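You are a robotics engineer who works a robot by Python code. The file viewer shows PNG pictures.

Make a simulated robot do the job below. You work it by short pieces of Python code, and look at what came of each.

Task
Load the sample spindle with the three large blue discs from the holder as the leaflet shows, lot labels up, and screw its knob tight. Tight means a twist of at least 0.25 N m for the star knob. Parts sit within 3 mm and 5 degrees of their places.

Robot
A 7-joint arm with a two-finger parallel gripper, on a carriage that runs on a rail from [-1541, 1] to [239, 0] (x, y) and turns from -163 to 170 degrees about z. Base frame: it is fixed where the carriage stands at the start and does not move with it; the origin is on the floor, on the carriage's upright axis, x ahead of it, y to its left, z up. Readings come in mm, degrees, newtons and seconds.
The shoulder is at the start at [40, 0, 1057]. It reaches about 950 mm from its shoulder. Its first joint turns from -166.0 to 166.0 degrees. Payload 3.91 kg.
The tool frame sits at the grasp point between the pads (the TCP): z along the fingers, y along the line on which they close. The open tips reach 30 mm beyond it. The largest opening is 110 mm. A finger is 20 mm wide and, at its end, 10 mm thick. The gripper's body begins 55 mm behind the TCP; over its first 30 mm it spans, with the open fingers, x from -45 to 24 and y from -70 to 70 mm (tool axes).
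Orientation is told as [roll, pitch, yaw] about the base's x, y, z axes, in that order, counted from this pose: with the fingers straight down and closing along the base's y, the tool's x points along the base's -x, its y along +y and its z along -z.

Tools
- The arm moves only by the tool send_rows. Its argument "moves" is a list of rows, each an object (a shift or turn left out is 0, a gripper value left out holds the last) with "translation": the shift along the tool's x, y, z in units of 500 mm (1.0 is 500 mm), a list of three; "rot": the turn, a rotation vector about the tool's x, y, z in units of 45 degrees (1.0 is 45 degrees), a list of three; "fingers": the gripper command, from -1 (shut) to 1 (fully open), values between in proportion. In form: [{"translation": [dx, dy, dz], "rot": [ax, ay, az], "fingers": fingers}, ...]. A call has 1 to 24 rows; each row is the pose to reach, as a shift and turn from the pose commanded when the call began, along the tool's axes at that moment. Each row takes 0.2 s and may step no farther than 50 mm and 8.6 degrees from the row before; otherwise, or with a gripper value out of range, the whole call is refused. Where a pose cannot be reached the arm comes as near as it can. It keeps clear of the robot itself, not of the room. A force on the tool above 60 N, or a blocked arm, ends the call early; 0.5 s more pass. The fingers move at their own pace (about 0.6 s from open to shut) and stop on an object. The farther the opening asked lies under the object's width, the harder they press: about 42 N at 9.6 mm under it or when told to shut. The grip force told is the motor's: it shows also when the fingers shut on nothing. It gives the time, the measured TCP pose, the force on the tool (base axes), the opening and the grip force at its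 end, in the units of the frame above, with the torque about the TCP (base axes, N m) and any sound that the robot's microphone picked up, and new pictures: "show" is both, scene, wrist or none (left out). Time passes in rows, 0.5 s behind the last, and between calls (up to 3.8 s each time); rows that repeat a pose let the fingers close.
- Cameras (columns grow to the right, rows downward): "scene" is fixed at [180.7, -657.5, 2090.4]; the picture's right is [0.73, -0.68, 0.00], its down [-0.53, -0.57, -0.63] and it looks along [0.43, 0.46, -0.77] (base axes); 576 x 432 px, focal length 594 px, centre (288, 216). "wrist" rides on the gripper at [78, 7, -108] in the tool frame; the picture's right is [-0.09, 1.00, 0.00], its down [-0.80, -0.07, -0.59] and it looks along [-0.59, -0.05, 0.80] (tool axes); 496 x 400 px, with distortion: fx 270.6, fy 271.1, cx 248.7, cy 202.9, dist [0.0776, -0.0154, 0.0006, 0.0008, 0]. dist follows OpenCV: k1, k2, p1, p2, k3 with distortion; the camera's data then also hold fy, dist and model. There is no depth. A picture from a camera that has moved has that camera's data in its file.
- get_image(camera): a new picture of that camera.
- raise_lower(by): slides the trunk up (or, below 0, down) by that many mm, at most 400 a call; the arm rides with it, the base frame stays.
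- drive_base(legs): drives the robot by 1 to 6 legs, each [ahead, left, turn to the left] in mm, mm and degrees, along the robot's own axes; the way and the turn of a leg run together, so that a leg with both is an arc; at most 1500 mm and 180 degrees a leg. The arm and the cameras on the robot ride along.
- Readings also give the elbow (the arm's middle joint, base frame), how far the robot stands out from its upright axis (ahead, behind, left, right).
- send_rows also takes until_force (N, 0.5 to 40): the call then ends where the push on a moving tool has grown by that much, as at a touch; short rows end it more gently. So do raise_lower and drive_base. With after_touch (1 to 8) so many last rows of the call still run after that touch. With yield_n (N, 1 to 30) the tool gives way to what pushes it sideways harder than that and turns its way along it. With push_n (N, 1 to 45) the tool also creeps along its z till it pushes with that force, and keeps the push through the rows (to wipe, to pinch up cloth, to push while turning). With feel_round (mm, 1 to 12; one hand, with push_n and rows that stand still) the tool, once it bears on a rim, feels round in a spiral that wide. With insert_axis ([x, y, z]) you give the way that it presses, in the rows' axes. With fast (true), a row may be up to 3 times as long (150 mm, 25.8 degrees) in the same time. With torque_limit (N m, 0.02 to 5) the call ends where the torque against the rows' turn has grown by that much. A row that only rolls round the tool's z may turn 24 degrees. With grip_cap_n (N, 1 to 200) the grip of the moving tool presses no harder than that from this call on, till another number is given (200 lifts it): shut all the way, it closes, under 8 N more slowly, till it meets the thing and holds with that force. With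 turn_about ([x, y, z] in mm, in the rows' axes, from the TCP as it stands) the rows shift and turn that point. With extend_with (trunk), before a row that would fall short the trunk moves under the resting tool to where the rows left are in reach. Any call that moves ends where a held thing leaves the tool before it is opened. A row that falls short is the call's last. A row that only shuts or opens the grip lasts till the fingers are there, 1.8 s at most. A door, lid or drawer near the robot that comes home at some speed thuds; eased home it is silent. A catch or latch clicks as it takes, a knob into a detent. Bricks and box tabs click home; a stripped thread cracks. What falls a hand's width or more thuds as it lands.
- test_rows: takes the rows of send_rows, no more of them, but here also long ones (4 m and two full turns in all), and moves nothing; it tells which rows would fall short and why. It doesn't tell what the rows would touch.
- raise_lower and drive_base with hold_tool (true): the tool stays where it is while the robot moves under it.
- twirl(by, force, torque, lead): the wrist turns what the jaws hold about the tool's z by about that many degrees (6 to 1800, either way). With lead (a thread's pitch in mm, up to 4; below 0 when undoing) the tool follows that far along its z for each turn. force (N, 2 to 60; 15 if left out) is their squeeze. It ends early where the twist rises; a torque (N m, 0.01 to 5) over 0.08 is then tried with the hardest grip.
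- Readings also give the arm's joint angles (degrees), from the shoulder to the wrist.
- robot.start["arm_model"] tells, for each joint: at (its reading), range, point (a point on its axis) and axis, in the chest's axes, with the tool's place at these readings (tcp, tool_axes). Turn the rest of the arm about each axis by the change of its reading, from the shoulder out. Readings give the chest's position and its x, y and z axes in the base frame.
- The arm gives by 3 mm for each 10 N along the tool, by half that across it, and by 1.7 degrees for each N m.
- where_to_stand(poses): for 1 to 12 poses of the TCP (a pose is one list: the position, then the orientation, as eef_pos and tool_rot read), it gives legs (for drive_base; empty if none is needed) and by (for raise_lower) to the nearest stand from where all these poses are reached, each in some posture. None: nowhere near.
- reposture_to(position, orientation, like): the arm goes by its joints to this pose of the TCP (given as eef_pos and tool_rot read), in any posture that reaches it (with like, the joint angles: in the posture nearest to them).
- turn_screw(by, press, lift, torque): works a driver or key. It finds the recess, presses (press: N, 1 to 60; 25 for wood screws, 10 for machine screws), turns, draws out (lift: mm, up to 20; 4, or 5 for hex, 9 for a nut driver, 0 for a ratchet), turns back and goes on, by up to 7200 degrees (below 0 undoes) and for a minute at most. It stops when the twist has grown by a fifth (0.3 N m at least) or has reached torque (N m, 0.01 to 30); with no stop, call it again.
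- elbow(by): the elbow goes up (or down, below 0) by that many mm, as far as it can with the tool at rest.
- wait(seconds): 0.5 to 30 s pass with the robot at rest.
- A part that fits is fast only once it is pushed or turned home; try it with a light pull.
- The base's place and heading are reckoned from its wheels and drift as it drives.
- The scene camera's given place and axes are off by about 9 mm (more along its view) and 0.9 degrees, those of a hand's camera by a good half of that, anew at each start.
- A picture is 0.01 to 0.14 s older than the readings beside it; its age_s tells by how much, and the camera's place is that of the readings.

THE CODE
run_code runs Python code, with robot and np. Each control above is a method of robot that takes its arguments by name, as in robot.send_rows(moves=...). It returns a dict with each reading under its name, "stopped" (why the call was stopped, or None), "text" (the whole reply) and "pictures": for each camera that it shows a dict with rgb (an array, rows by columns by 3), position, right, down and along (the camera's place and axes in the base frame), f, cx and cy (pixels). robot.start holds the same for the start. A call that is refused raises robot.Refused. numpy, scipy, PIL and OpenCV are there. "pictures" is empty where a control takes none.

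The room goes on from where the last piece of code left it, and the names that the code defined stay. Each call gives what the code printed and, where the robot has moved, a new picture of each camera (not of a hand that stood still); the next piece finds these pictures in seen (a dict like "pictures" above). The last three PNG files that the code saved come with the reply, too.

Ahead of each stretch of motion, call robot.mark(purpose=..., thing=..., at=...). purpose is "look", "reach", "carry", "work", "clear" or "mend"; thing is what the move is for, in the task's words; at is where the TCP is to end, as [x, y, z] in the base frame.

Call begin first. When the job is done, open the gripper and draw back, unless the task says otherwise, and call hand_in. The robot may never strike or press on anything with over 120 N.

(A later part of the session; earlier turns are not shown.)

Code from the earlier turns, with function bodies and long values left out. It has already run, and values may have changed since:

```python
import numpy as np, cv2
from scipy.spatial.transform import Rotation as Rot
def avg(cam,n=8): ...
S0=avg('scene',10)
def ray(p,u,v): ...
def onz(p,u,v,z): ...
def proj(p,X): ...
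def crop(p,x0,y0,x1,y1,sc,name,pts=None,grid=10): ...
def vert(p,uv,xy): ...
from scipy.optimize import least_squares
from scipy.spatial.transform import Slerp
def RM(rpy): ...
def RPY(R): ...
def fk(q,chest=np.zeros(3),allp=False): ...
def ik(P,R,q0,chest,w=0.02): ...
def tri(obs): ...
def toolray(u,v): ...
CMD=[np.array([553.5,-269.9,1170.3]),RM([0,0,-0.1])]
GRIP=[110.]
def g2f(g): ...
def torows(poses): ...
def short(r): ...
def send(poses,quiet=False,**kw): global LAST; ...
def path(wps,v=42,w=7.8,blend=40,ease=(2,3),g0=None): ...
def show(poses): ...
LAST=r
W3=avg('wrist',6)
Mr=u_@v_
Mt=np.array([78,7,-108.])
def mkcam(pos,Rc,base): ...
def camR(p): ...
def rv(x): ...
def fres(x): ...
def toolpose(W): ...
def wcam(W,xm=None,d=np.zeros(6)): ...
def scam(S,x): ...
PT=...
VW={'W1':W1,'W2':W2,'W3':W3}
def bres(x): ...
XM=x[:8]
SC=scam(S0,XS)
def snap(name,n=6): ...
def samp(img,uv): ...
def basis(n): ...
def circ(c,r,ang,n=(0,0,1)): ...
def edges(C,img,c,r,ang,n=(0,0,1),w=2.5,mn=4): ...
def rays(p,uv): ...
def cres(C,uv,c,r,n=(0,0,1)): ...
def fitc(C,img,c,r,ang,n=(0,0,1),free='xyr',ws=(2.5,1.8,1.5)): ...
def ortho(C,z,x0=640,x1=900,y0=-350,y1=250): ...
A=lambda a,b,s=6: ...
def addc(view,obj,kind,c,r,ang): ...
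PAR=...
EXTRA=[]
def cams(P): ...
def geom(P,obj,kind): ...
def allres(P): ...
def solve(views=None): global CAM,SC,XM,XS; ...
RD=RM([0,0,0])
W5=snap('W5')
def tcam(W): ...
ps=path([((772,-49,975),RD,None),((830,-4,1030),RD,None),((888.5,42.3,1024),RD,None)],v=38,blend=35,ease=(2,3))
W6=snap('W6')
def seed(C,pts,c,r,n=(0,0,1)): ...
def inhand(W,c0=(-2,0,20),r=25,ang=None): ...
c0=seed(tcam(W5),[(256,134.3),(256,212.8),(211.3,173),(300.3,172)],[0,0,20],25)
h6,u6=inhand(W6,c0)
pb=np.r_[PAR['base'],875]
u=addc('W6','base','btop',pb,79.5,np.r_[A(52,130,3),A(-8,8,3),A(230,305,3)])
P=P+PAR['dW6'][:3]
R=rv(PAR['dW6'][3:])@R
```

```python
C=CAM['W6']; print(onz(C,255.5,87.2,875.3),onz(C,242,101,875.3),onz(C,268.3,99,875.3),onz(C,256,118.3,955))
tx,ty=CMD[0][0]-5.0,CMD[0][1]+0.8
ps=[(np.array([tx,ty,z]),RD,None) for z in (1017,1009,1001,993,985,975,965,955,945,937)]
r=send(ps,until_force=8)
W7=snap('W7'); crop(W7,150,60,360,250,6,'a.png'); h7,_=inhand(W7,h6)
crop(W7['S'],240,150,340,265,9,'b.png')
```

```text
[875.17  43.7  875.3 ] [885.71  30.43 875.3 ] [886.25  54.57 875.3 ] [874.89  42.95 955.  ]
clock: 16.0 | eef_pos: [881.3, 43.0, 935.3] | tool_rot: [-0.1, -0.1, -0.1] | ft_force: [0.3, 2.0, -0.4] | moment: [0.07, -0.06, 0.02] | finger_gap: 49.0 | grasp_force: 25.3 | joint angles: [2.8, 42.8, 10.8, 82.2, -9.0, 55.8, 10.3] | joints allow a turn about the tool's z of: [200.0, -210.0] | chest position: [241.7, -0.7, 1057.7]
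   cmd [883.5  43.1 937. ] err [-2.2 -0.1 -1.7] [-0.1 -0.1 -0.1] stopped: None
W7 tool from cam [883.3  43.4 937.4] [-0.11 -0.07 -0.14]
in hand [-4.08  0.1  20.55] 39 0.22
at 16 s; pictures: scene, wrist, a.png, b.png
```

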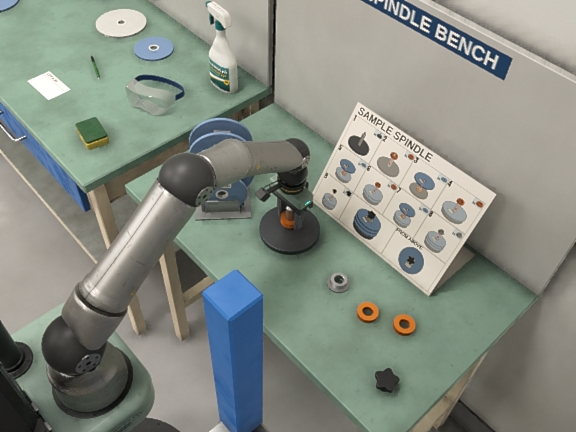

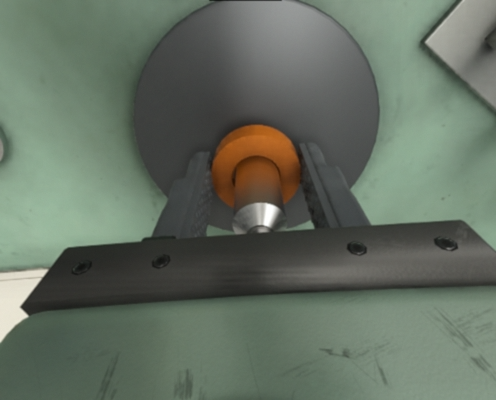

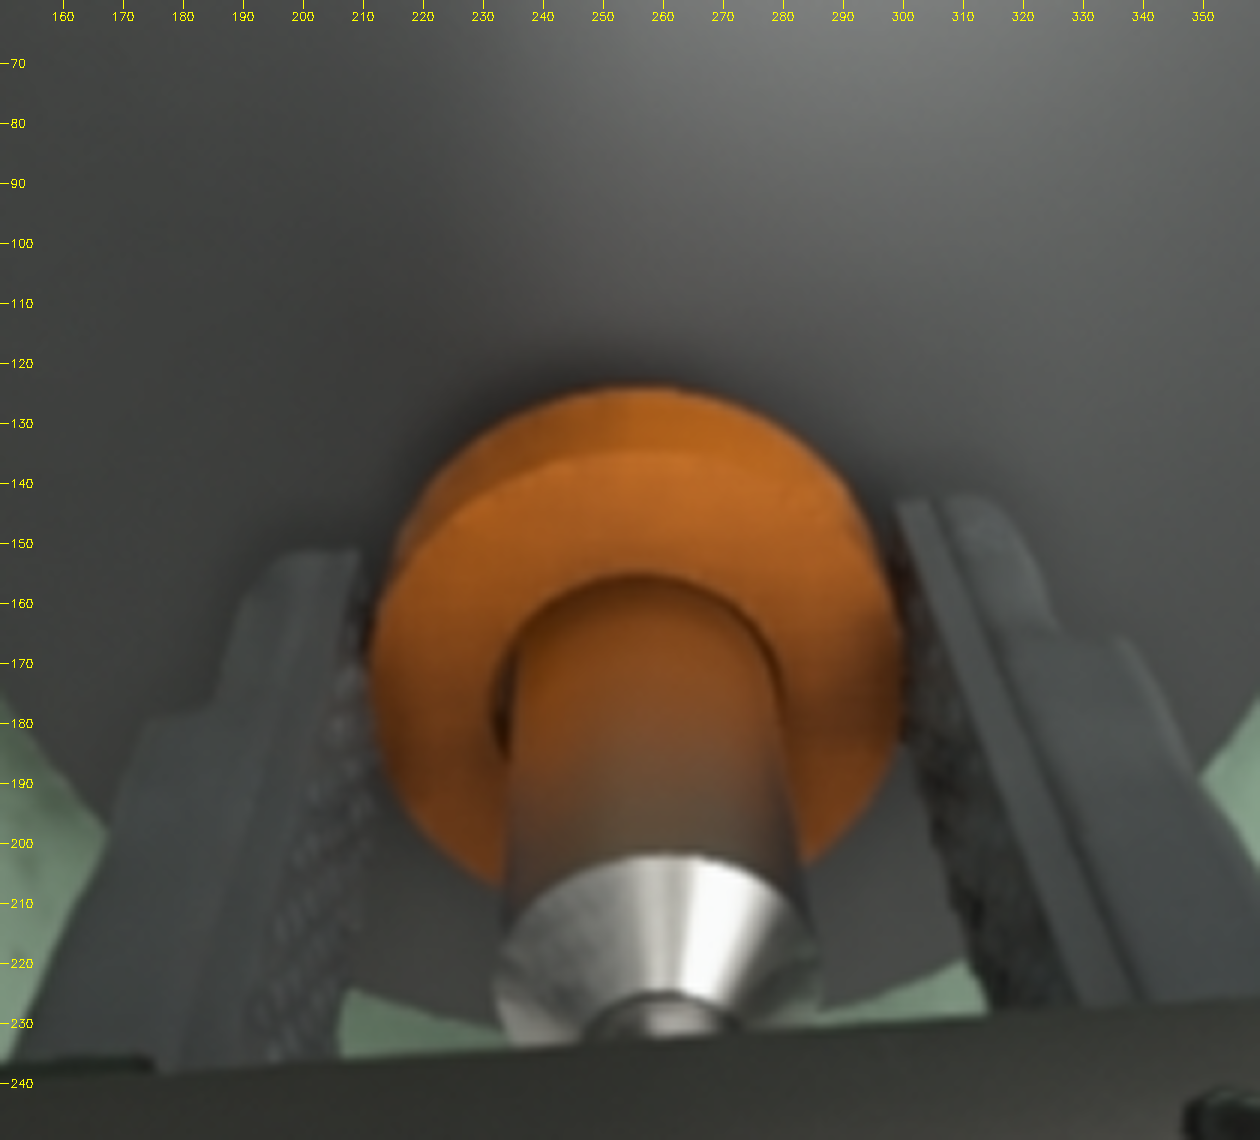

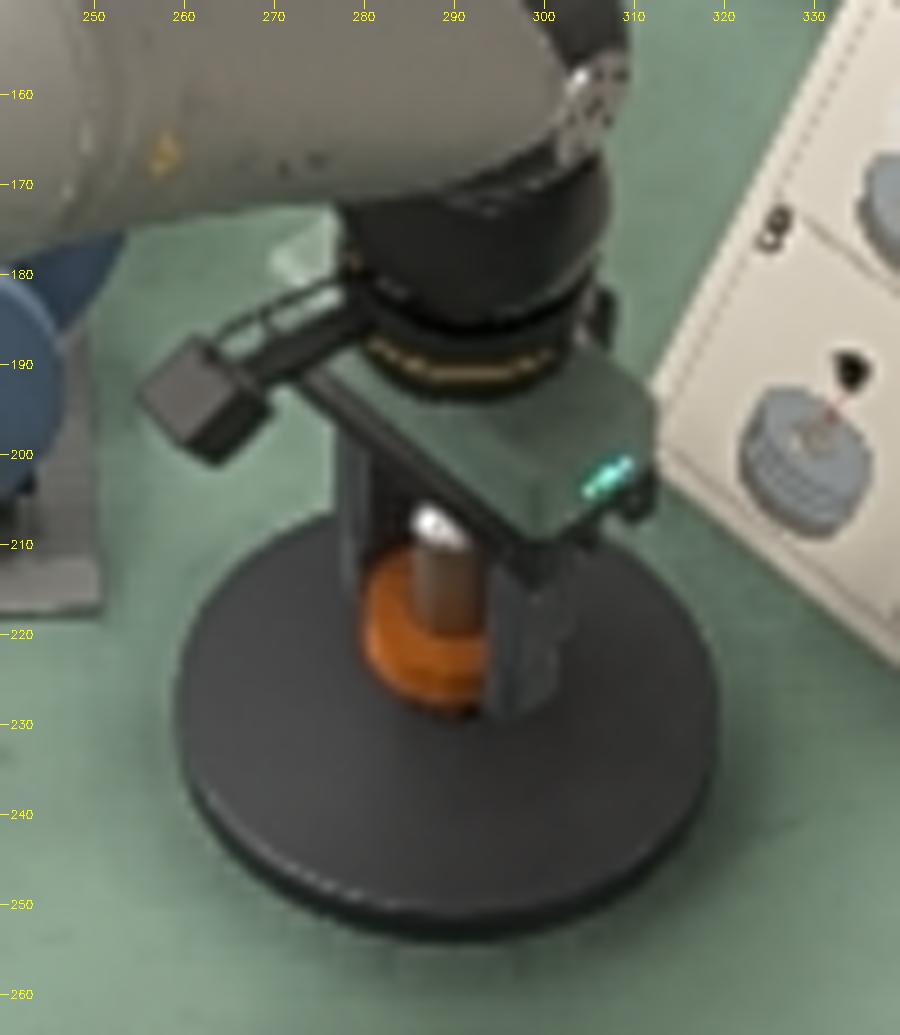

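```python
u=addc('W7','base','btop',pb,79.5,np.r_[A(55,140,3),A(215,305,3)])
PT['hFR'].append(('W7',(422.5,41.5)))
import io,contextlib
def qsolve(v):
    with contextlib.redirect_stdout(io.StringIO()): solve(v)
    print({k:PAR[k] for k in ['xm','xs','zt','hb','base']+['d'+a for a in v]})
qsolve(['W7'])
t=PAR['hFR']-PAR['hFL']; t[2]=0; t/=np.linalg.norm(t); nb=np.array([-t[1],t[0],0]); mid=(PAR['hFR']+PAR['hFL'])/2; print(t,np.degrees(np.arctan2(t[1],t[0])),mid)
C=CAM['W6']; e1=onz(C,373.5,21,863); e2=onz(C,470,106,863); print('side edge',np.degrees(np.arctan2(*(e2-e1)[[1,0]])))
obs=[('S',[(187.7,172),(254,172),(221,148.7),(200,154.3),(242,154.5),(194,185),(248,184.5)]),('W6',[(481,50),(472,66),(468.3,90),(472,109),(485,122),(495,127)]),('W3',[(454,190),(456,205),(470,224),(490,234)])]
def f(x): return np.concatenate([cres(CAM[v],np.array(uv,float),x[:3],x[3],nb) for v,uv in obs]+[proj(SC,x[:3])[0]-(221,172.8)])
s=least_squares(f,[840,260,950,87]); print(s.x,s.fun.round(1)); D1=s.x[:3]; RDISC=s.x[3]
print('along',(D1-mid)@nb,'across',(D1-mid)@t)
a_,b_=basis(nb); print(a_,b_)
pts=[]
for k in range(3):
    for pitch in (48,):
        c=D1+nb*pitch*k
        c2,r2,uv,e=fitc(SC,S0['rgb'],c,RDISC,A(-25,205,4) if k==0 else A(8,172,4),nb,ws=(1.5,1,1)); print(k,c2,r2,len(uv),e,(c2-mid)@t); pts+=list(uv)
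crop(S0,180,110,262,225,11,'a.png',pts=pts)
crop(W6,400,0,496,140,8,'b.png',pts=proj(CAM['W6'],circ(D1,RDISC,A(0,360,2),nb)))
crop(W3,400,90,496,250,7,'c.png',pts=proj(CAM['W3'],circ(D1,RDISC,A(0,360,2),nb)))
```

```text
W7 base btop [885.84  42.56 875.  ] 79.75 17 60 0.36
{'xm': array([-3.64, -3.4 , -2.07,  0.07,  0.2 ,  0.17, -0.66,  0.03]), 'xs': array([22.27, -0.5 , -7.83, -0.43, -1.54,  0.57]), 'zt': array([859.99]), 'hb': array([15.76]), 'base': array([885.99,  41.84]), 'dW7': array([ 0.37, -0.53, -0.37, -0.14, -0.04,  0.08])}
[ 0.79 -0.61  0.  ] -37.371739329897146 [780.68 187.79 860.77]
side edge 52.17503105229722
[829.82 249.84 952.41  86.55] [-0.   0.2  0.8  0.3  0.3 -0.8 -0.7 -0.5  1.   0.   1.  -0.1 -0.9 -0.6 -0.3  0.3 -0.4 -0.1  0.7]
along 79.14034746748302 across 1.3873546655579823
[-0.79  0.61  0.  ] [ 0. -0.  1.]
0 [830.2  249.55 955.27] 86.70108224919075 55 0.11260051317221416 1.8694895676268926
1 [860.11 287.11 962.85] 86.2246875176614 22 0.11500928712003547 2.835998330497886
2 [886.14 327.63 947.13] 90.81433840001984 15 0.2911188938359387 -1.0639922580443115
at 16 s; pictures: a.png, b.png, c.png
```

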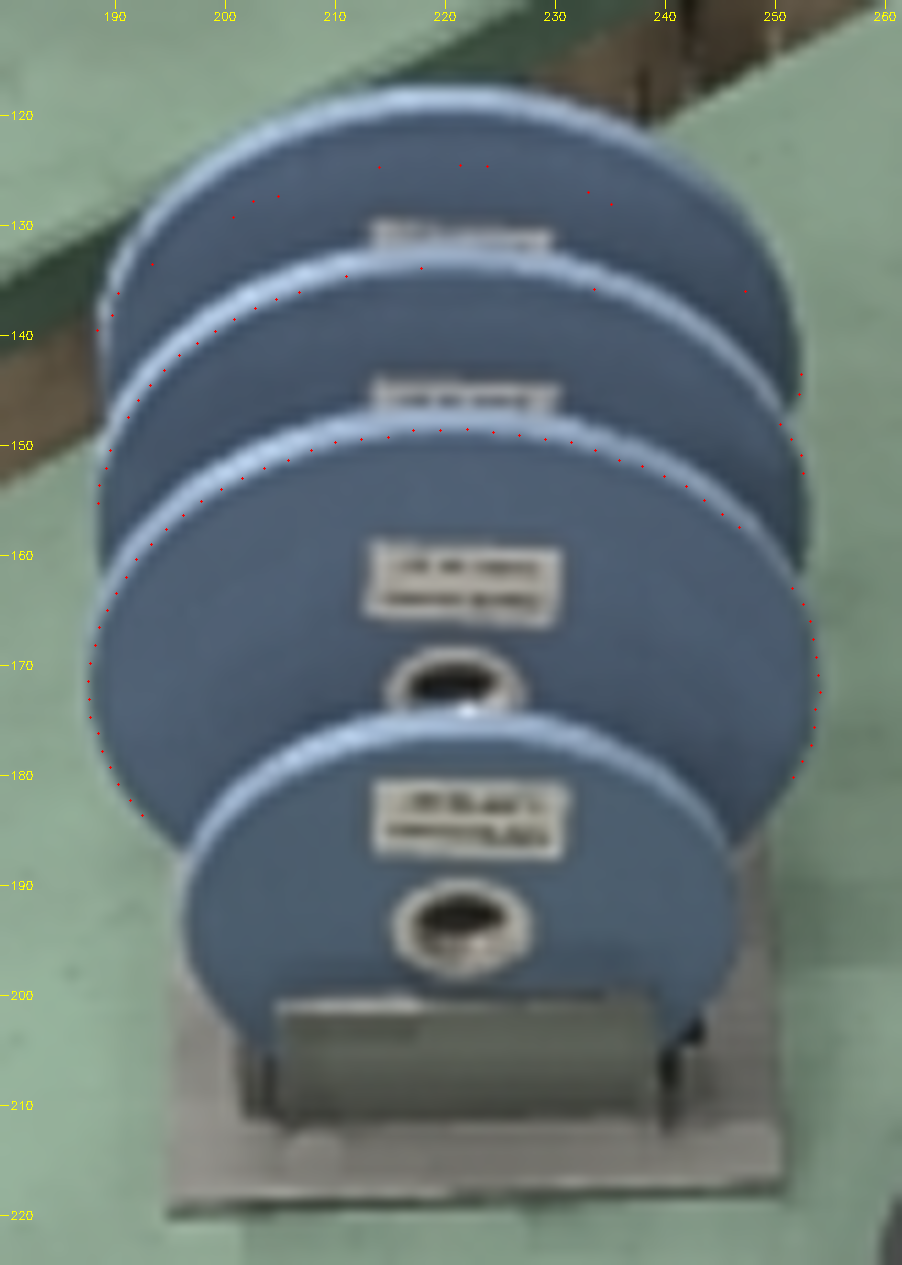

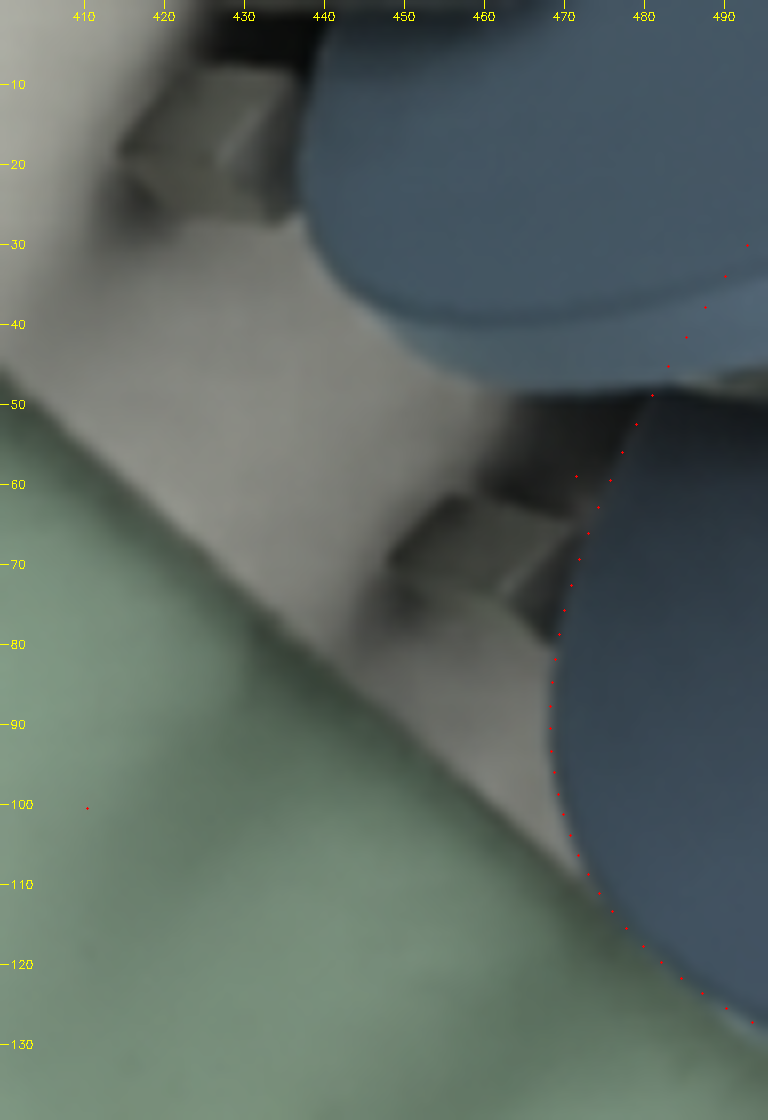

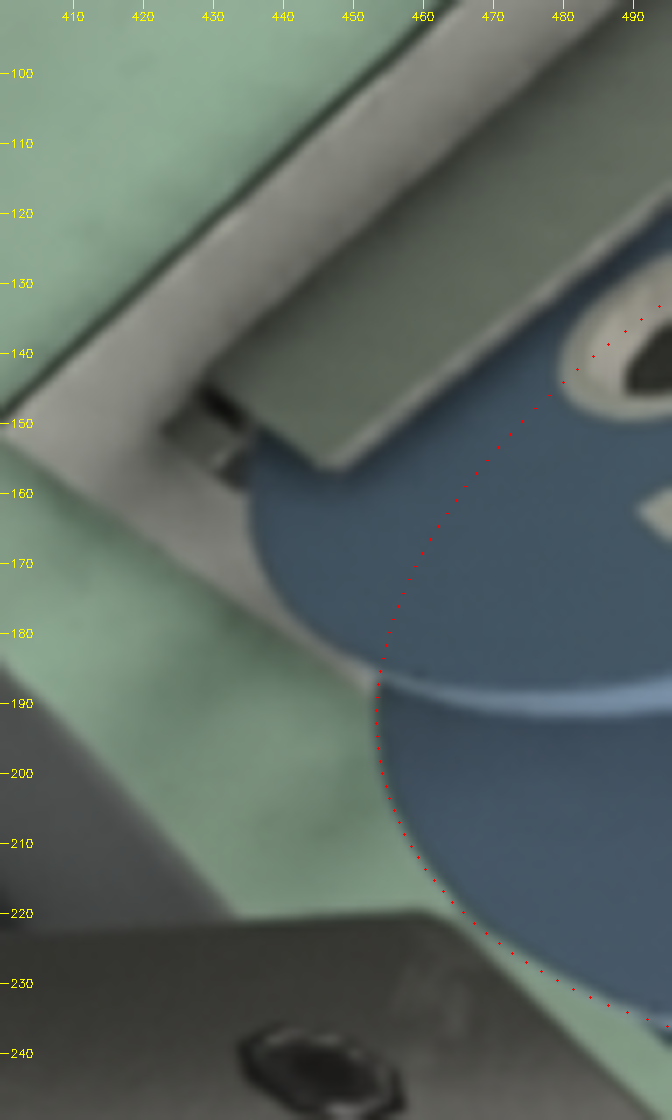

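```python
YH=-37.5
t=np.array([np.cos(np.radians(YH)),np.sin(np.radians(YH)),0]); nb=np.array([-t[1],t[0],0]); UP=np.array([0,0,1.])
D1=np.array([830.2,249.6,955.2])
DF=[]
for k in range(3):
    c2,r2,uv,e=fitc(SC,S0['rgb'],D1+nb*55*k,86.7,A(-25,205,4) if k==0 else A(8,172,4),nb,free='xy',ws=(1.,0.8,0.8)); print(k,c2,r2,len(uv),e,(c2-mid)@t); DF.append(c2)
DC=[d+nb*4 for d in DF]
def Rgrasp(al):
    a=np.radians(al); z=t*np.sin(a)-UP*np.cos(a); return np.c_[np.cross(nb,z),nb,z]
def Rplace(psi):
    z=np.array([np.cos(np.radians(psi)),np.sin(np.radians(psi)),0]); y=-UP; return np.c_[np.cross(y,z),y,z]
CH=np.array([241.6,-0.8,1057.7]); SP=np.array([887.6,44.1]); GR=92
def sim(poses,q0,pr=True):
    q=np.array(q0,float); out=[]
    for P,R,g in poses:
        q,e=ik(P,R,q,CH); out.append(q)
        if pr: print(P.round(),q.round(),round(e,1),fk(q,CH,True)[2][3].round())
    return np.array(out)
for k in (0,2):
  for al,psi in ((30,-25),(40,-30)):
    Rg=Rgrasp(al); Rp=Rplace(psi); print('disc',k,al,psi,'turn',np.degrees(Rot.from_matrix(Rg.T@Rp).magnitude()),'back',np.degrees(Rot.from_matrix(RM([0,0,-20]).T@Rp).magnitude()))
    sl=Slerp([0,1],Rot.from_matrix([RD,Rg])); a0=np.array([883,43,1040.]); a1=DC[k]-Rg[:,2]*(GR+60)
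    ps=[(a0+(a1-a0)*s,sl(s).as_matrix(),None) for s in np.linspace(0,1,5)]+[(DC[k]-Rg[:,2]*GR+UP*h,Rg,None) for h in (0,70)]
    sl=Slerp([0,1],Rot.from_matrix([Rg,Rp])); c0=DC[k]+UP*150; c1=np.r_[SP,1060]
    ps+=[(c0+(c1-c0)*s-sl(s).as_matrix()[:,2]*GR,sl(s).as_matrix(),None) for s in np.linspace(0,1,9)]+[(np.r_[SP,936]-Rp[:,2]*GR,Rp,None)]
    sim(ps,LAST['joint angles']); print(robot.test_rows(moves=torows(ps))['text'])
```

```text
0 [830.21 249.59 955.2 ] 86.7 57 0.12964728515048934 1.6770990390431029
1 [863.9  293.07 955.68] 86.7 41 0.13201118635604817 1.932621327032579
2 [897.88 336.32 956.25] 86.7 36 0.1756985167010196 2.5570274908338195
disc 0 30 -25 turn 110.46573171412489 back 117.15647387911046
[ 883.   43. 1040.] [ 3. 37. 12. 76. -8. 69.  9.] 0.0 [ 538.   -7. 1341.]
[ 855.  107. 1052.] [ -6.  29.   9.  85. -11.  60.  28.] 0.0 [ 499.   27. 1370.]
[ 828.  171. 1063.] [-17.  25.   6.  91. -17.  55.  50.] 0.0 [ 468.   60. 1385.]
[ 800.  235. 1075.] [-29.  24.   3.  92. -26.  57.  73.] 0.0 [ 447.   95. 1388.]
[ 772.  299. 1087.] [-41.  27.   0.  88. -33.  63.  94.] 0.0 [ 434.  134. 1381.]
[ 796.  281. 1035.] [-39.  30.  -1.  91. -35.  56.  95.] 0.0 [ 457.  141. 1366.]
[ 796.  281. 1105.] [-38.  27.  -0.  85. -33.  64.  89.] 0.0 [ 442.  126. 1380.]
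[ 796.  281. 1185.] [-38.  24.   1.  76. -31.  74.  83.] 0.0 [ 433.  118. 1388.]
[ 799.  266. 1172.] [-40.  25.  -0.  79. -39.  75.  77.] 0.0 [ 433.  125. 1385.]
[ 801.  249. 1158.] [-41.  25.  -1.  84. -48.  74.  73.] 0.0 [ 430.  129. 1384.]
[ 802.  229. 1142.] [-43.  25.  -3.  91. -57.  72.  70.] 0.0 [ 427.  132. 1385.]
[ 802.  206. 1125.] [-44.  25.  -4.  99. -68.  70.  68.] 0.0 [ 423.  132. 1386.]
[ 802.  180. 1107.] [-45.  25.  -7. 107. -79.  68.  69.] 0.0 [ 422.  132. 1387.]
[ 802.  151. 1090.] [-45.  25.  -9. 116. -93.  67.  71.] 0.0 [ 424.  132. 1386.]
[ 803.  118. 1074.] [ -43.   26.  -12.  124. -108.   68.   73.] 0.0 [ 432.  131. 1383.]
[ 804.   83. 1060.] [ -41.   28.  -16.  131. -124.   71.   76.] 0.0 [ 447.  129. 1376.]
[804.  83. 936.] [ -39.   48.  -13.  127. -125.   79.   91.] 0.0 [ 525.  185. 1286.]
every row is in reach
disc 0 40 -30 turn 103.37657645263256 back 114.40449733788564
[ 883.   43. 1040.] [ 3. 37. 12. 76. -8. 69.  9.] 0.0 [ 538.   -7. 1341.]
[ 851.  110. 1048.] [ -7.  28.   9.  88. -12.  56.  30.] 0.0 [ 492.   30. 1375.]
[ 819.  178. 1056.] [-21.  24.   4.  96. -23.  50.  56.] 0.0 [ 456.   68. 1391.]
[ 787.  245. 1064.] [-35.  23.   0.  97. -36.  53.  84.] 0.0 [ 433.  107. 1391.]
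[ 755.  312. 1072.] [-49.  28.  -3.  93. -44.  63. 106.] 0.0 [ 421.  155. 1377.]
[ 786.  289. 1026.] [-46.  31.  -4.  94. -46.  56. 107.] 0.0 [ 444.  162. 1362.]
[ 786.  289. 1096.] [-45.  27.  -3.  90. -43.  63. 100.] 0.0 [ 428.  143. 1380.]
[ 786.  289. 1176.] [-44.  24.  -2.  82. -41.  72.  92.] 0.0 [ 416.  129. 1391.]
[ 791.  272. 1163.] [-45.  25.  -3.  84. -47.  73.  86.] 0.0 [ 420.  135. 1387.]
[ 795.  253. 1150.] [-46.  26.  -4.  88. -54.  73.  80.] 0.0 [ 422.  140. 1384.]
[ 798.  231. 1135.] [-47.  26.  -5.  94. -62.  73.  76.] 0.0 [ 422.  142. 1383.]
[ 800.  208. 1119.] [-47.  26.  -7. 100. -70.  71.  73.] 0.0 [ 423.  144. 1381.]
[ 802.  182. 1103.] [-47.  27.  -9. 107. -80.  70.  72.] 0.0 [ 425.  145. 1380.]
[ 804.  154. 1088.] [-47.  27. -11. 114. -91.  69.  71.] 0.0 [ 428.  146. 1378.]
[ 806.  123. 1073.] [ -46.   28.  -14.  121. -103.   69.   72.] 0.0 [ 436.  146. 1375.]
[ 808.   90. 1060.] [ -44.   30.  -18.  127. -116.   71.   73.] 0.0 [ 447.  146. 1369.]
[808.  90. 936.] [ -42.   49.  -15.  124. -116.   76.   87.] 0.0 [ 517.  201. 1280.]
every row is in reach
disc 2 30 -25 turn 110.46573171412489 back 117.15647387911046
[ 883.   43. 1040.] [ 3. 37. 12. 76. -8. 69.  9.] 0.0 [ 538.   -7. 1341.]
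[ 872.  129. 1052.] [ -8.  33.   9.  80. -11.  62.  29.] 0.0 [ 515.   38. 1357.]
[ 862.  214. 1064.] [-21.  32.   5.  79. -17.  60.  51.] 0.0 [ 500.   86. 1358.]
[ 851.  300. 1076.] [-34.  36.   1.  72. -24.  64.  71.] 0.0 [ 493.  142. 1342.]
[ 840.  386. 1088.] [-45.  45.  -4.  57. -28.  75.  87.] 0.0 [ 491.  206. 1300.]
[ 864.  367. 1036.] [-43.  48.  -4.  60. -28.  68.  87.] 0.0 [ 508.  205. 1286.]
[ 864.  367. 1106.] [-42.  46.  -4.  52. -27.  77.  83.] 0.0 [ 504.  199. 1296.]
[ 864.  367. 1186.] [-42.  48.  -3.  36. -27.  89.  76.] 0.0 [ 512.  202. 1285.]
[ 858.  342. 1173.] [-44.  43.  -5.  48. -34.  85.  70.] 0.0 [ 493.  196. 1308.]
[ 852.  314. 1159.] [-46.  39.  -7.  61. -42.  80.  65.] 0.0 [ 473.  190. 1327.]
[ 844.  283. 1142.] [-48.  36.  -9.  74. -51.  75.  63.] 0.0 [ 456.  182. 1344.]
[ 836.  249. 1125.] [-50.  33. -11.  86. -62.  70.  63.] 0.0 [ 441.  175. 1357.]
[ 827.  212. 1108.] [-51.  30. -14.  99. -74.  67.  64.] 0.0 [ 429.  167. 1367.]
[ 819.  172. 1091.] [-52.  29. -17. 111. -89.  64.  68.] 0.0 [ 423.  160. 1374.]
[ 811.  129. 1074.] [ -51.   28.  -20.  121. -105.   65.   73.] 0.0 [ 425.  154. 1376.]
[ 804.   83. 1060.] [ -48.   29.  -24.  131. -124.   68.   78.] 0.0 [ 437.  148. 1373.]
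[804.  83. 936.] [ -45.   49.  -19.  127. -123.   75.   94.] 0.0 [ 511.  208. 1280.]
every row is in reach
disc 2 40 -30 turn 103.37657645263256 back 114.40449733788564
[ 883.   43. 1040.] [ 3. 37. 12. 76. -8. 69.  9.] 0.0 [ 538.   -7. 1341.]
[ 868.  132. 1048.] [ -9.  31.   9.  83. -13.  58.  31.] 0.0 [ 507.   41. 1363.]
[ 853.  221. 1056.] [-24.  31.   3.  84. -22.  55.  56.] 0.0 [ 487.   95. 1365.]
[ 838.  310. 1065.] [-40.  35.  -3.  78. -31.  60.  80.] 0.0 [ 474.  157. 1347.]
[ 823.  399. 1073.] [-52.  45.  -8.  63. -36.  72.  95.] 0.0 [ 468.  227. 1301.]
[ 853.  375. 1027.] [-49.  48.  -8.  65. -37.  66.  96.] 0.0 [ 488.  226. 1285.]
[ 853.  375. 1097.] [-48.  45.  -8.  59. -36.  73.  90.] 0.0 [ 482.  215. 1300.]
[ 853.  375. 1177.] [-47.  44.  -7.  47. -35.  83.  83.] 0.0 [ 484.  211. 1303.]
[ 850.  347. 1164.] [-48.  42.  -9.  56. -41.  80.  77.] 0.0 [ 472.  205. 1317.]
[ 845.  318. 1150.] [-50.  39. -10.  66. -48.  77.  72.] 0.0 [ 460.  199. 1330.]
[ 840.  286. 1135.] [-51.  36. -12.  77. -56.  74.  69.] 0.0 [ 448.  193. 1342.]
[ 834.  251. 1119.] [-52.  34. -14.  88. -65.  71.  67.] 0.0 [ 438.  186. 1352.]
[ 828.  215. 1104.] [-53.  32. -16.  98. -75.  68.  67.] 0.0 [ 430.  180. 1359.]
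[ 821.  175. 1088.] [-54.  31. -19. 108. -87.  66.  68.] 0.0 [ 426.  175. 1364.]
[ 814.  134. 1073.] [ -53.   31.  -22.  118. -100.   66.   71.] 0.0 [ 428.  170. 1366.]
[ 808.   90. 1060.] [ -51.   31.  -26.  127. -115.   67.   74.] 0.0 [ 436.  166. 1365.]
[808.  90. 936.] [ -48.   50.  -21.  124. -115.   72.   90.] 0.0 [ 502.  224. 1273.]
every row is in reach
at 16 s; pictures: scene, wrist
```

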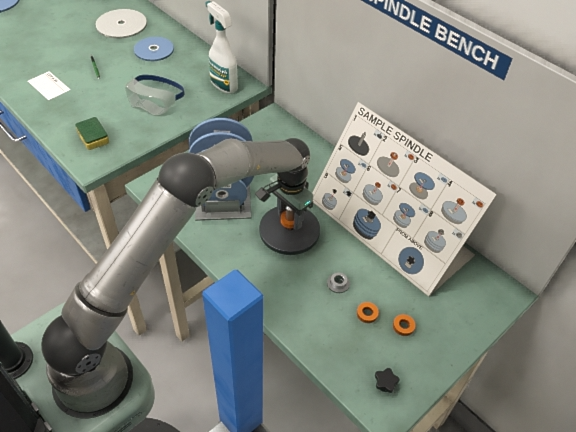

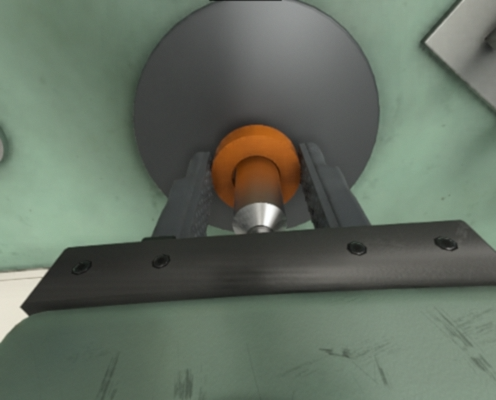

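```python
def boxpts(x0,x1,y0,y1,z0,z1,s=6):
    g=np.array(np.meshgrid(*[np.linspace(a,b,max(2,int((b-a)/s)+1)) for a,b in((x0,x1),(y0,y1),(z0,z1))])).reshape(3,-1).T
    m=(np.isclose(g,[x0,y0,z0])|np.isclose(g,[x1,y1,z1])).any(1); return g[m]
BODY=np.r_[boxpts(-45,24,-70,70,-95,-55),boxpts(-76,45,-45,45,-250,-95,10),boxpts(40,105,-15,30,-140,-90,8)]
def handpts(g):
    h=g/2; return np.r_[BODY,boxpts(-10,10,h,h+10,5,30,4),boxpts(-10,10,-h-10,-h,5,30,4),boxpts(-10,10,h,h+17,-55,5,5),boxpts(-10,10,-h-17,-h,-55,5,5)]
def sdcyl(X,c,n,r,hh):
    d=X-c; a=d@n; rr=np.linalg.norm(d-np.outer(a,n),axis=1); q=np.c_[rr-r,np.abs(a)-hh]
    return np.minimum(q.max(1),0)+np.linalg.norm(np.maximum(q,0),axis=1)
def sdbox(X,c,Rb,h):
    q=np.abs((X-c)@Rb)-h; return np.minimum(q.max(1),0)+np.linalg.norm(np.maximum(q,0),axis=1)
LBL,LBR=onz(SC,309.3,199,860),onz(SC,428.7,296,860)
ex=(LBR-LBL)/np.linalg.norm(LBR-LBL); d_=ray(SC,357.7,101.7); LTL=SC['position']+d_*((LBL-SC['position'])@ex)/(d_@ex); print(LBL,LBR,LTL)
ey=(LTL-LBL)/np.linalg.norm(LTL-LBL)
OBS={'table':lambda X:X[:,2]-860,'shaft':lambda X:sdcyl(X,np.r_[SP,918],UP,12,58),'stack':lambda X:sdcyl(X,np.r_[SP,868],UP,80,8),
 'small':lambda X:sdcyl(X,DC[0]-nb*55-UP*20,nb,68,4),'holder':lambda X:sdbox(X,np.r_[(DC[0]+nb*27.5)[:2],885],np.c_[t,nb,UP],np.array([62,95,25])),
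 'leaflet':lambda X:sdbox(X,(LBR+LTL)/2,np.c_[ex,ey,np.cross(ex,ey)],np.array([np.linalg.norm(LBR-LBL)/2,np.linalg.norm(LTL-LBL)/2,2]))}
for k in range(3): OBS['d%d'%k]=(lambda c:lambda X:sdcyl(X,c,nb,87,4))(DC[k])
def clear(poses,held=None,skip=()):
    res={}; pp,pr=CMD; pg=GRIP[0]
    for i,(P,R,g) in enumerate(poses):
        g=pg if g is None else g; sl=Slerp([0,1],Rot.from_matrix([pr,R]))
        for s in (.33,.66,1):
            Q=pp+(P-pp)*s; RR=sl(s).as_matrix()
            for nm,pts in (('hand',handpts(pg+(g-pg)*s)),('held',held)):
                if pts is None: continue
                X=pts@RR.T+Q
                for k,f in OBS.items():
                    if k in skip: continue
                    d=f(X).min()
                    if d<res.get((nm,k),(60,0))[0]: res[(nm,k)]=(round(float(d),1),i)
        pp,pr,pg=P,R,g
    print('clearances',res); return res
Rg=Rgrasp(30); Rp=Rplace(-22)
P0=CMD[0].copy()
pre=DC[0]-Rg[:,2]*(GR+55)
ps=[(P0,RD,64),(P0,RD,64)]+path([(np.r_[P0[:2],1035],RD,64),((825,185,1100),Slerp([0,1],Rot.from_matrix([RD,Rg]))(.6).as_matrix(),50),(pre,Rg,40)],v=44,blend=40,g0=64)
show(ps); c=clear(ps)
assert min(v[0] for v in c.values())>5
robot.mark(purpose="clear",thing="first orange spacer",at=[883,43,1035])
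r=send(ps[:1])
robot.mark(purpose="reach",thing="first large blue disc",at=(DC[0]-Rg[:,2]*GR).round().tolist())
r=send(ps[2:])
W8=snap('W8'); crop(W8,0,0,496,260,3,'a.png',grid=20,pts=np.concatenate([proj(wcam(W8),circ(DF[k]+nb*o,86.7,A(0,180,3),nb)) for k in range(3) for o in (0,8)]))
crop(W8['S'],170,100,340,265,7,'b.png')
```

```text
[1004.05   87.59  860.  ] [1004.89 -332.64  860.  ] [1155.83   87.9  1119.46]
[884.  43. 937.] [0. 0. 0.] 64 0.0 0.0
[884.  43. 937.] [0. 0. 0.] 64 0.0 0.0
[884.  43. 951.] [0. 0. 0.] 64.0 13.7 0.0
[884.  43. 978.] [0. 0. 0.] 64.0 27.3 0.0
[ 882.   47. 1016.] [-0. -0. -1.] 64.0 38.5 0.7
[ 874.   66. 1043.] [-1. -3. -4.] 61.90538848825526 34.2 3.9
[ 860.   99. 1061.] [-2. -7. -9.] 58.463435637687155 39.8 6.7
[ 846.  134. 1077.] [ -2. -11. -14.] 55.02148278711904 41.0 7.0
[ 831.  169. 1091.] [ -3. -16. -19.] 51.57952993655093 40.5 7.0
[ 816.  205. 1095.] [ -2. -20. -24.] 48.22072357037247 39.5 6.6
[ 799.  242. 1091.] [ -2. -24. -29.] 44.93243414222348 40.6 6.3
[ 787.  270. 1087.] [ -1. -27. -33.] 42.466217071111735 30.7 4.7
[ 779.  288. 1084.] [ -0. -29. -36.] 40.82207235703725 20.5 3.1
[ 774.  298. 1083.] [  0. -30. -38.] 40.0 10.2 1.6
clearances {('hand', 'table'): (47.0, 0), ('hand', 'shaft'): (11.6, 0), ('hand', 'stack'): (31.0, 0), ('hand', 'small'): (57.7, 11), ('hand', 'd0'): (18.4, 10), ('hand', 'd1'): (36.4, 13)}
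clock: 16.6 | eef_pos: [880.6, 41.6, 935.1] | tool_rot: [-0.1, -0.1, -0.1] | ft_force: [0.4, -0.4, -0.3] | mean force: [0.14, 1.07, -0.11] | moment: [0.0, 0.0, 0.0] | finger_gap: 63.9 | grasp_force: 0.0 | joint angles: [2.9, 42.8, 10.8, 82.2, -9.0, 55.8, 10.1] | joints allow a turn about the tool's z of: [200.0, -210.0] | chest position: [241.6, -0.9, 1057.7]
   cmd [883.5  43.1 937. ] err [-2.9 -1.5 -1.9] [-0.1 -0.1 -0.1] stopped: None
clock: 19.6 | eef_pos: [773.6, 298.1, 1080.1] | tool_rot: [-0.3, -30.0, -37.8] | ft_force: [0.1, 0.2, -0.1] | moment: [0.02, -0.04, 0.0] | finger_gap: 40.7 | grasp_force: 0.1 | joint angles: [-42.4, 27.2, -1.5, 88.2, -32.8, 62.9, 93.7] | joints allow a turn about the tool's z of: [140.0, -280.0] | chest position: [241.7, -0.9, 1057.7]
   cmd [ 774.34  297.51 1082.5 ] err [-0.74  0.59 -2.4 ] [-0.21  0.16 -0.45] stopped: None
W8 tool from cam [ 774.79  298.28 1081.97] [ -0.47 -30.02 -37.67]
at 20 s; pictures: scene, wrist, a.png, b.png
```

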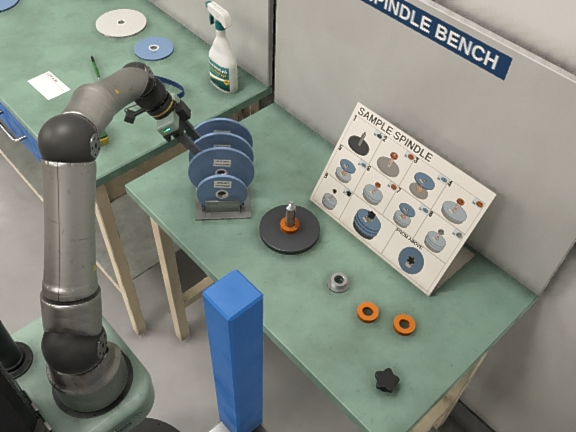

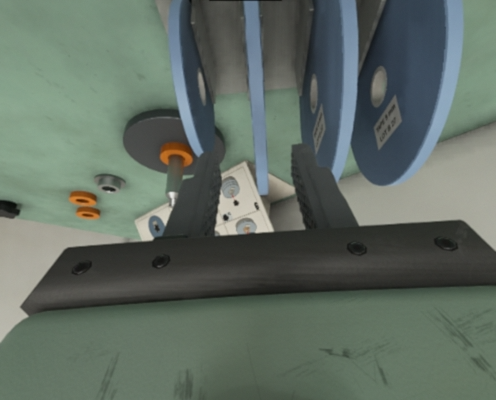

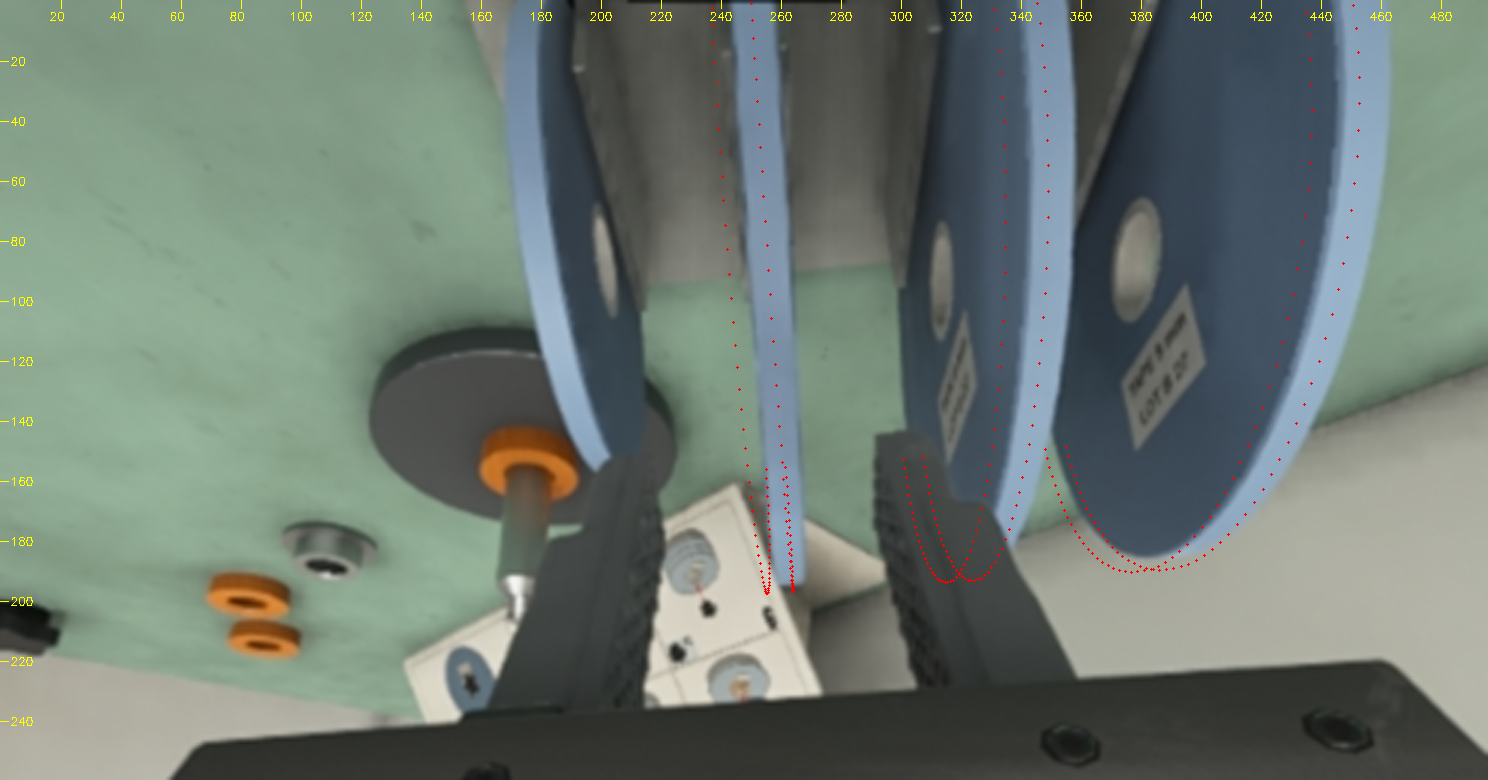

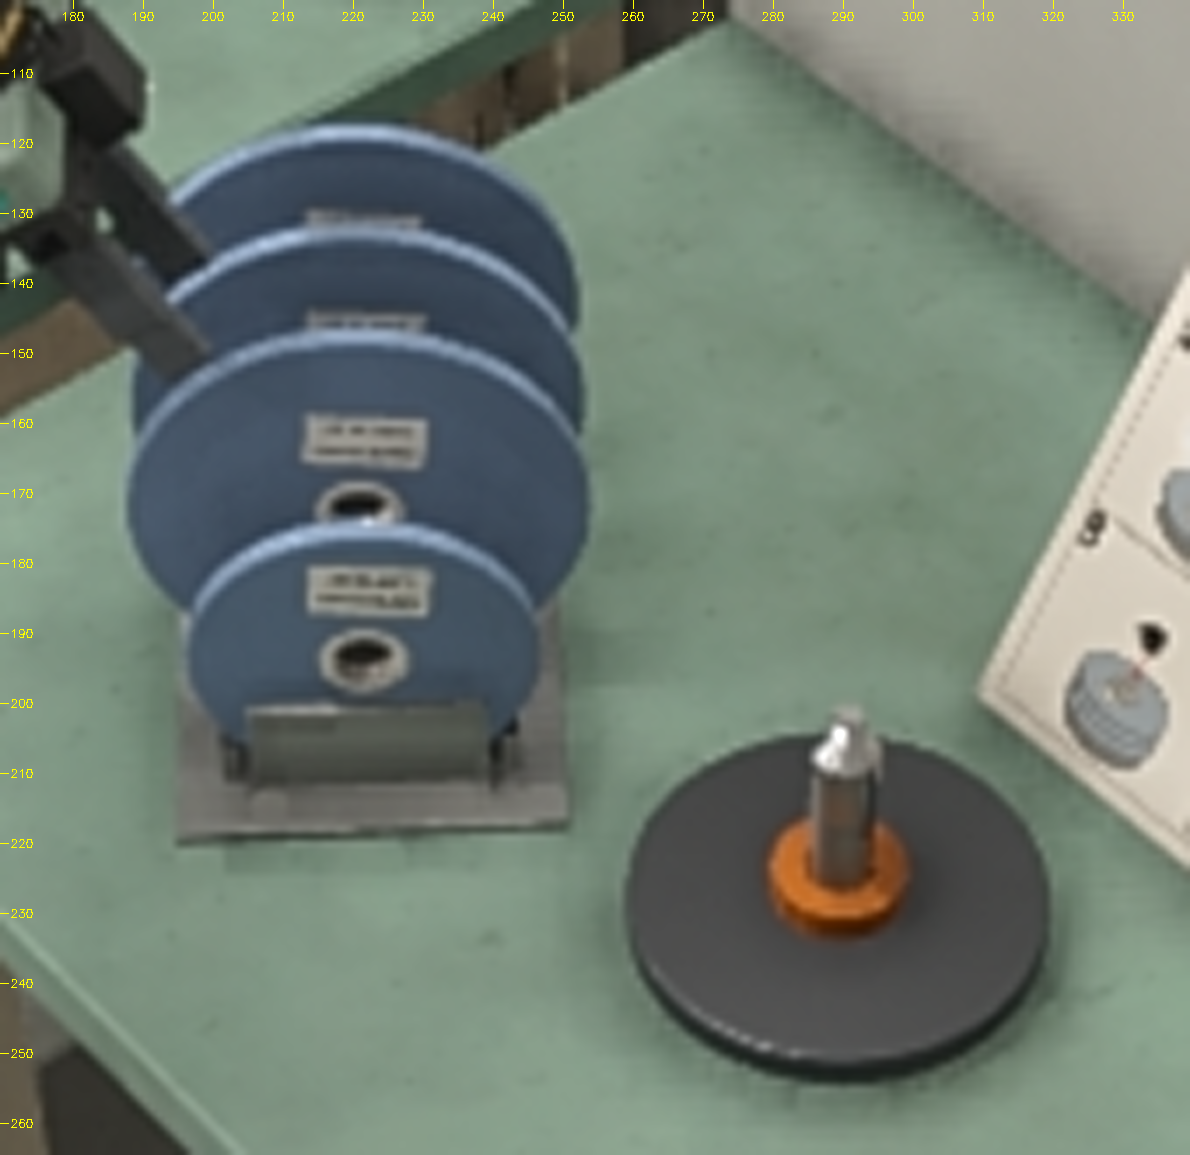

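```python
def dgeom(P,k,side):
    x=P['D%d'%k]; n=nb+np.radians(x[3])*t+np.radians(x[4])*UP; n/=np.linalg.norm(n)
    return x[:3]+n*side*P['td'][0]/2,P['rd'][0],n
for k in range(3): PAR['D%d'%k]=np.r_[DC[k]+nb*4-UP*3,0,0]
PAR['td']=np.array([9.]); PAR['rd']=np.array([86.8])
DO=[]
for k in range(3):
    c2,r2,uv,e=fitc(SC,S0['rgb'],DF[k],86.7,A(-25,205,4) if k==0 else A(8,172,4),nb,free='xy',ws=(1.,0.8)); DO.append(('S',k,-1,uv))
man=[('W8',0,-1,[(244,5),(248,70),(252,130),(258,192)]),('W8',0,1,[(257.5,5),(262.5,70),(265.5,130),(268,192)]),
     ('W8',1,-1,[(340.5,5),(343.3,60),(341,120),(335,160)]),('W8',1,1,[(355,5),(358,60),(354,120),(346,160)]),
     ('W8',2,-1,[(444.5,5),(443.5,60),(430,125),(405,171),(381,185),(360,168)]),('W8',2,1,[(462,5),(461,55),(445,120),(420,162)])]
DO+=[(v,k,s,np.array(uv,float)) for v,k,s,uv in man]
def dres(P,C):
    o=[cres(C[v],uv,*dgeom(P,k,s))/(0.15*np.sqrt(max(len(uv),12)/3)) for v,k,s,uv in DO]
    return np.concatenate(o+[P['D%d'%k][3:]/1.5 for k in range(3)])
EXTRA[:]=[dres]
addc('W8','sp3','top',np.r_[PAR['sp3'],873.3],25,A(170,350)); ub=addc('W8','base','btop',np.r_[PAR['base'],875.7],79.5,A(150,260,4))
PT['col'].append(('W8',(108.3,188)))
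qsolve(['W8'])
DO=DO[:3]; C=CAM['W8']; pts=[]
for k,s,ang in [(0,-1,A(22,120,3)),(0,1,A(22,120,3)),(1,-1,A(22,90,3)),(1,1,A(22,100,3)),(2,-1,A(22,165,3)),(2,1,A(22,110,3))]:
    c,r_,n=dgeom(PAR,k,s); uv=edges(C,W8['rgb'],c,r_,ang,n,w=1.5); uv=uv[uv[:,1]>3]; DO.append(('W8',k,s,uv)); pts+=list(uv)
qsolve(['W8'])
for k in range(3): print(PAR['D%d'%k],(PAR['D%d'%k][:3]-mid)@np.c_[t,nb])
print(PAR['td'],PAR['rd'],[cres(CAM[v],uv,*dgeom(PAR,k,s)).std().round(2) for v,k,s,uv in DO])
crop(W8,0,0,496,260,3,'a.png',grid=20,pts=np.concatenate([proj(CAM['W8'],circ(dgeom(PAR,k,s)[0],PAR['rd'][0],A(0,180,3),dgeom(PAR,k,s)[2])) for k in range(3) for s in (-1,1)]+[ub]+[proj(CAM['W8'],circ(dgeom(PAR,k,-1)[0],17,A(0,360,20),nb)) for k in (1,2)]))
def toolw(name):
    P,R=toolpose(VW[name]); d=PAR.get('d'+name,np.zeros(6)); return P+d[:3],rv(d[3:])@R
P,R=toolw('W8'); c,_,n=dgeom(PAR,0,0); print('disc in tool',R.T@(c-P),np.degrees(R.T@n),P-CMD[0])
crop(W8,210,150,290,240,12,'b.png')
```

```text
W8 sp3 top [ 894.94 -353.93  873.3 ] 24.89 20 31 0.1
W8 base btop [888.63  39.31 875.7 ] 80.98 25 28 0.21
{'xm': array([-3.8 , -3.54, -2.44,  0.01,  0.27,  0.19, -0.67, -0.21]), 'xs': array([ 21.6 ,   1.29, -10.36,  -0.41,  -1.58,   0.48]), 'zt': array([860.65]), 'hb': array([15.57]), 'base': array([885.94,  41.73]), 'dW8': array([-0.46,  0.16, -0.2 ,  0.09,  0.03,  0.09])}
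{'xm': array([-3.82, -3.58, -2.39,  0.  ,  0.28,  0.18, -0.67, -0.15]), 'xs': array([ 20.84,  -0.94, -11.33,  -0.34,  -1.63,   0.54]), 'zt': array([860.41]), 'hb': array([15.74]), 'base': array([885.92,  41.85]), 'dW8': array([-0.3 ,  0.05, -0.35,  0.08,  0.06,  0.08])}
[835.14 256.   951.22   0.27   0.26] [ 1.68 87.26]
[869.22 299.15 950.96   0.95  -0.68] [  2.46 142.25]
[903.76 344.56 951.13   0.19   0.14] [  2.21 199.3 ]
[8.32] [87.08] [np.float64(0.14), np.float64(0.13), np.float64(0.19), np.float64(0.59), np.float64(0.34), np.float64(0.43), np.float64(0.25), np.float64(0.43), np.float64(0.23)]
disc in tool [  1.01   4.61 149.84] [-0.27 57.29 -0.58] [ 0.15  0.83 -0.89]
at 20 s; pictures: a.png, b.png
```

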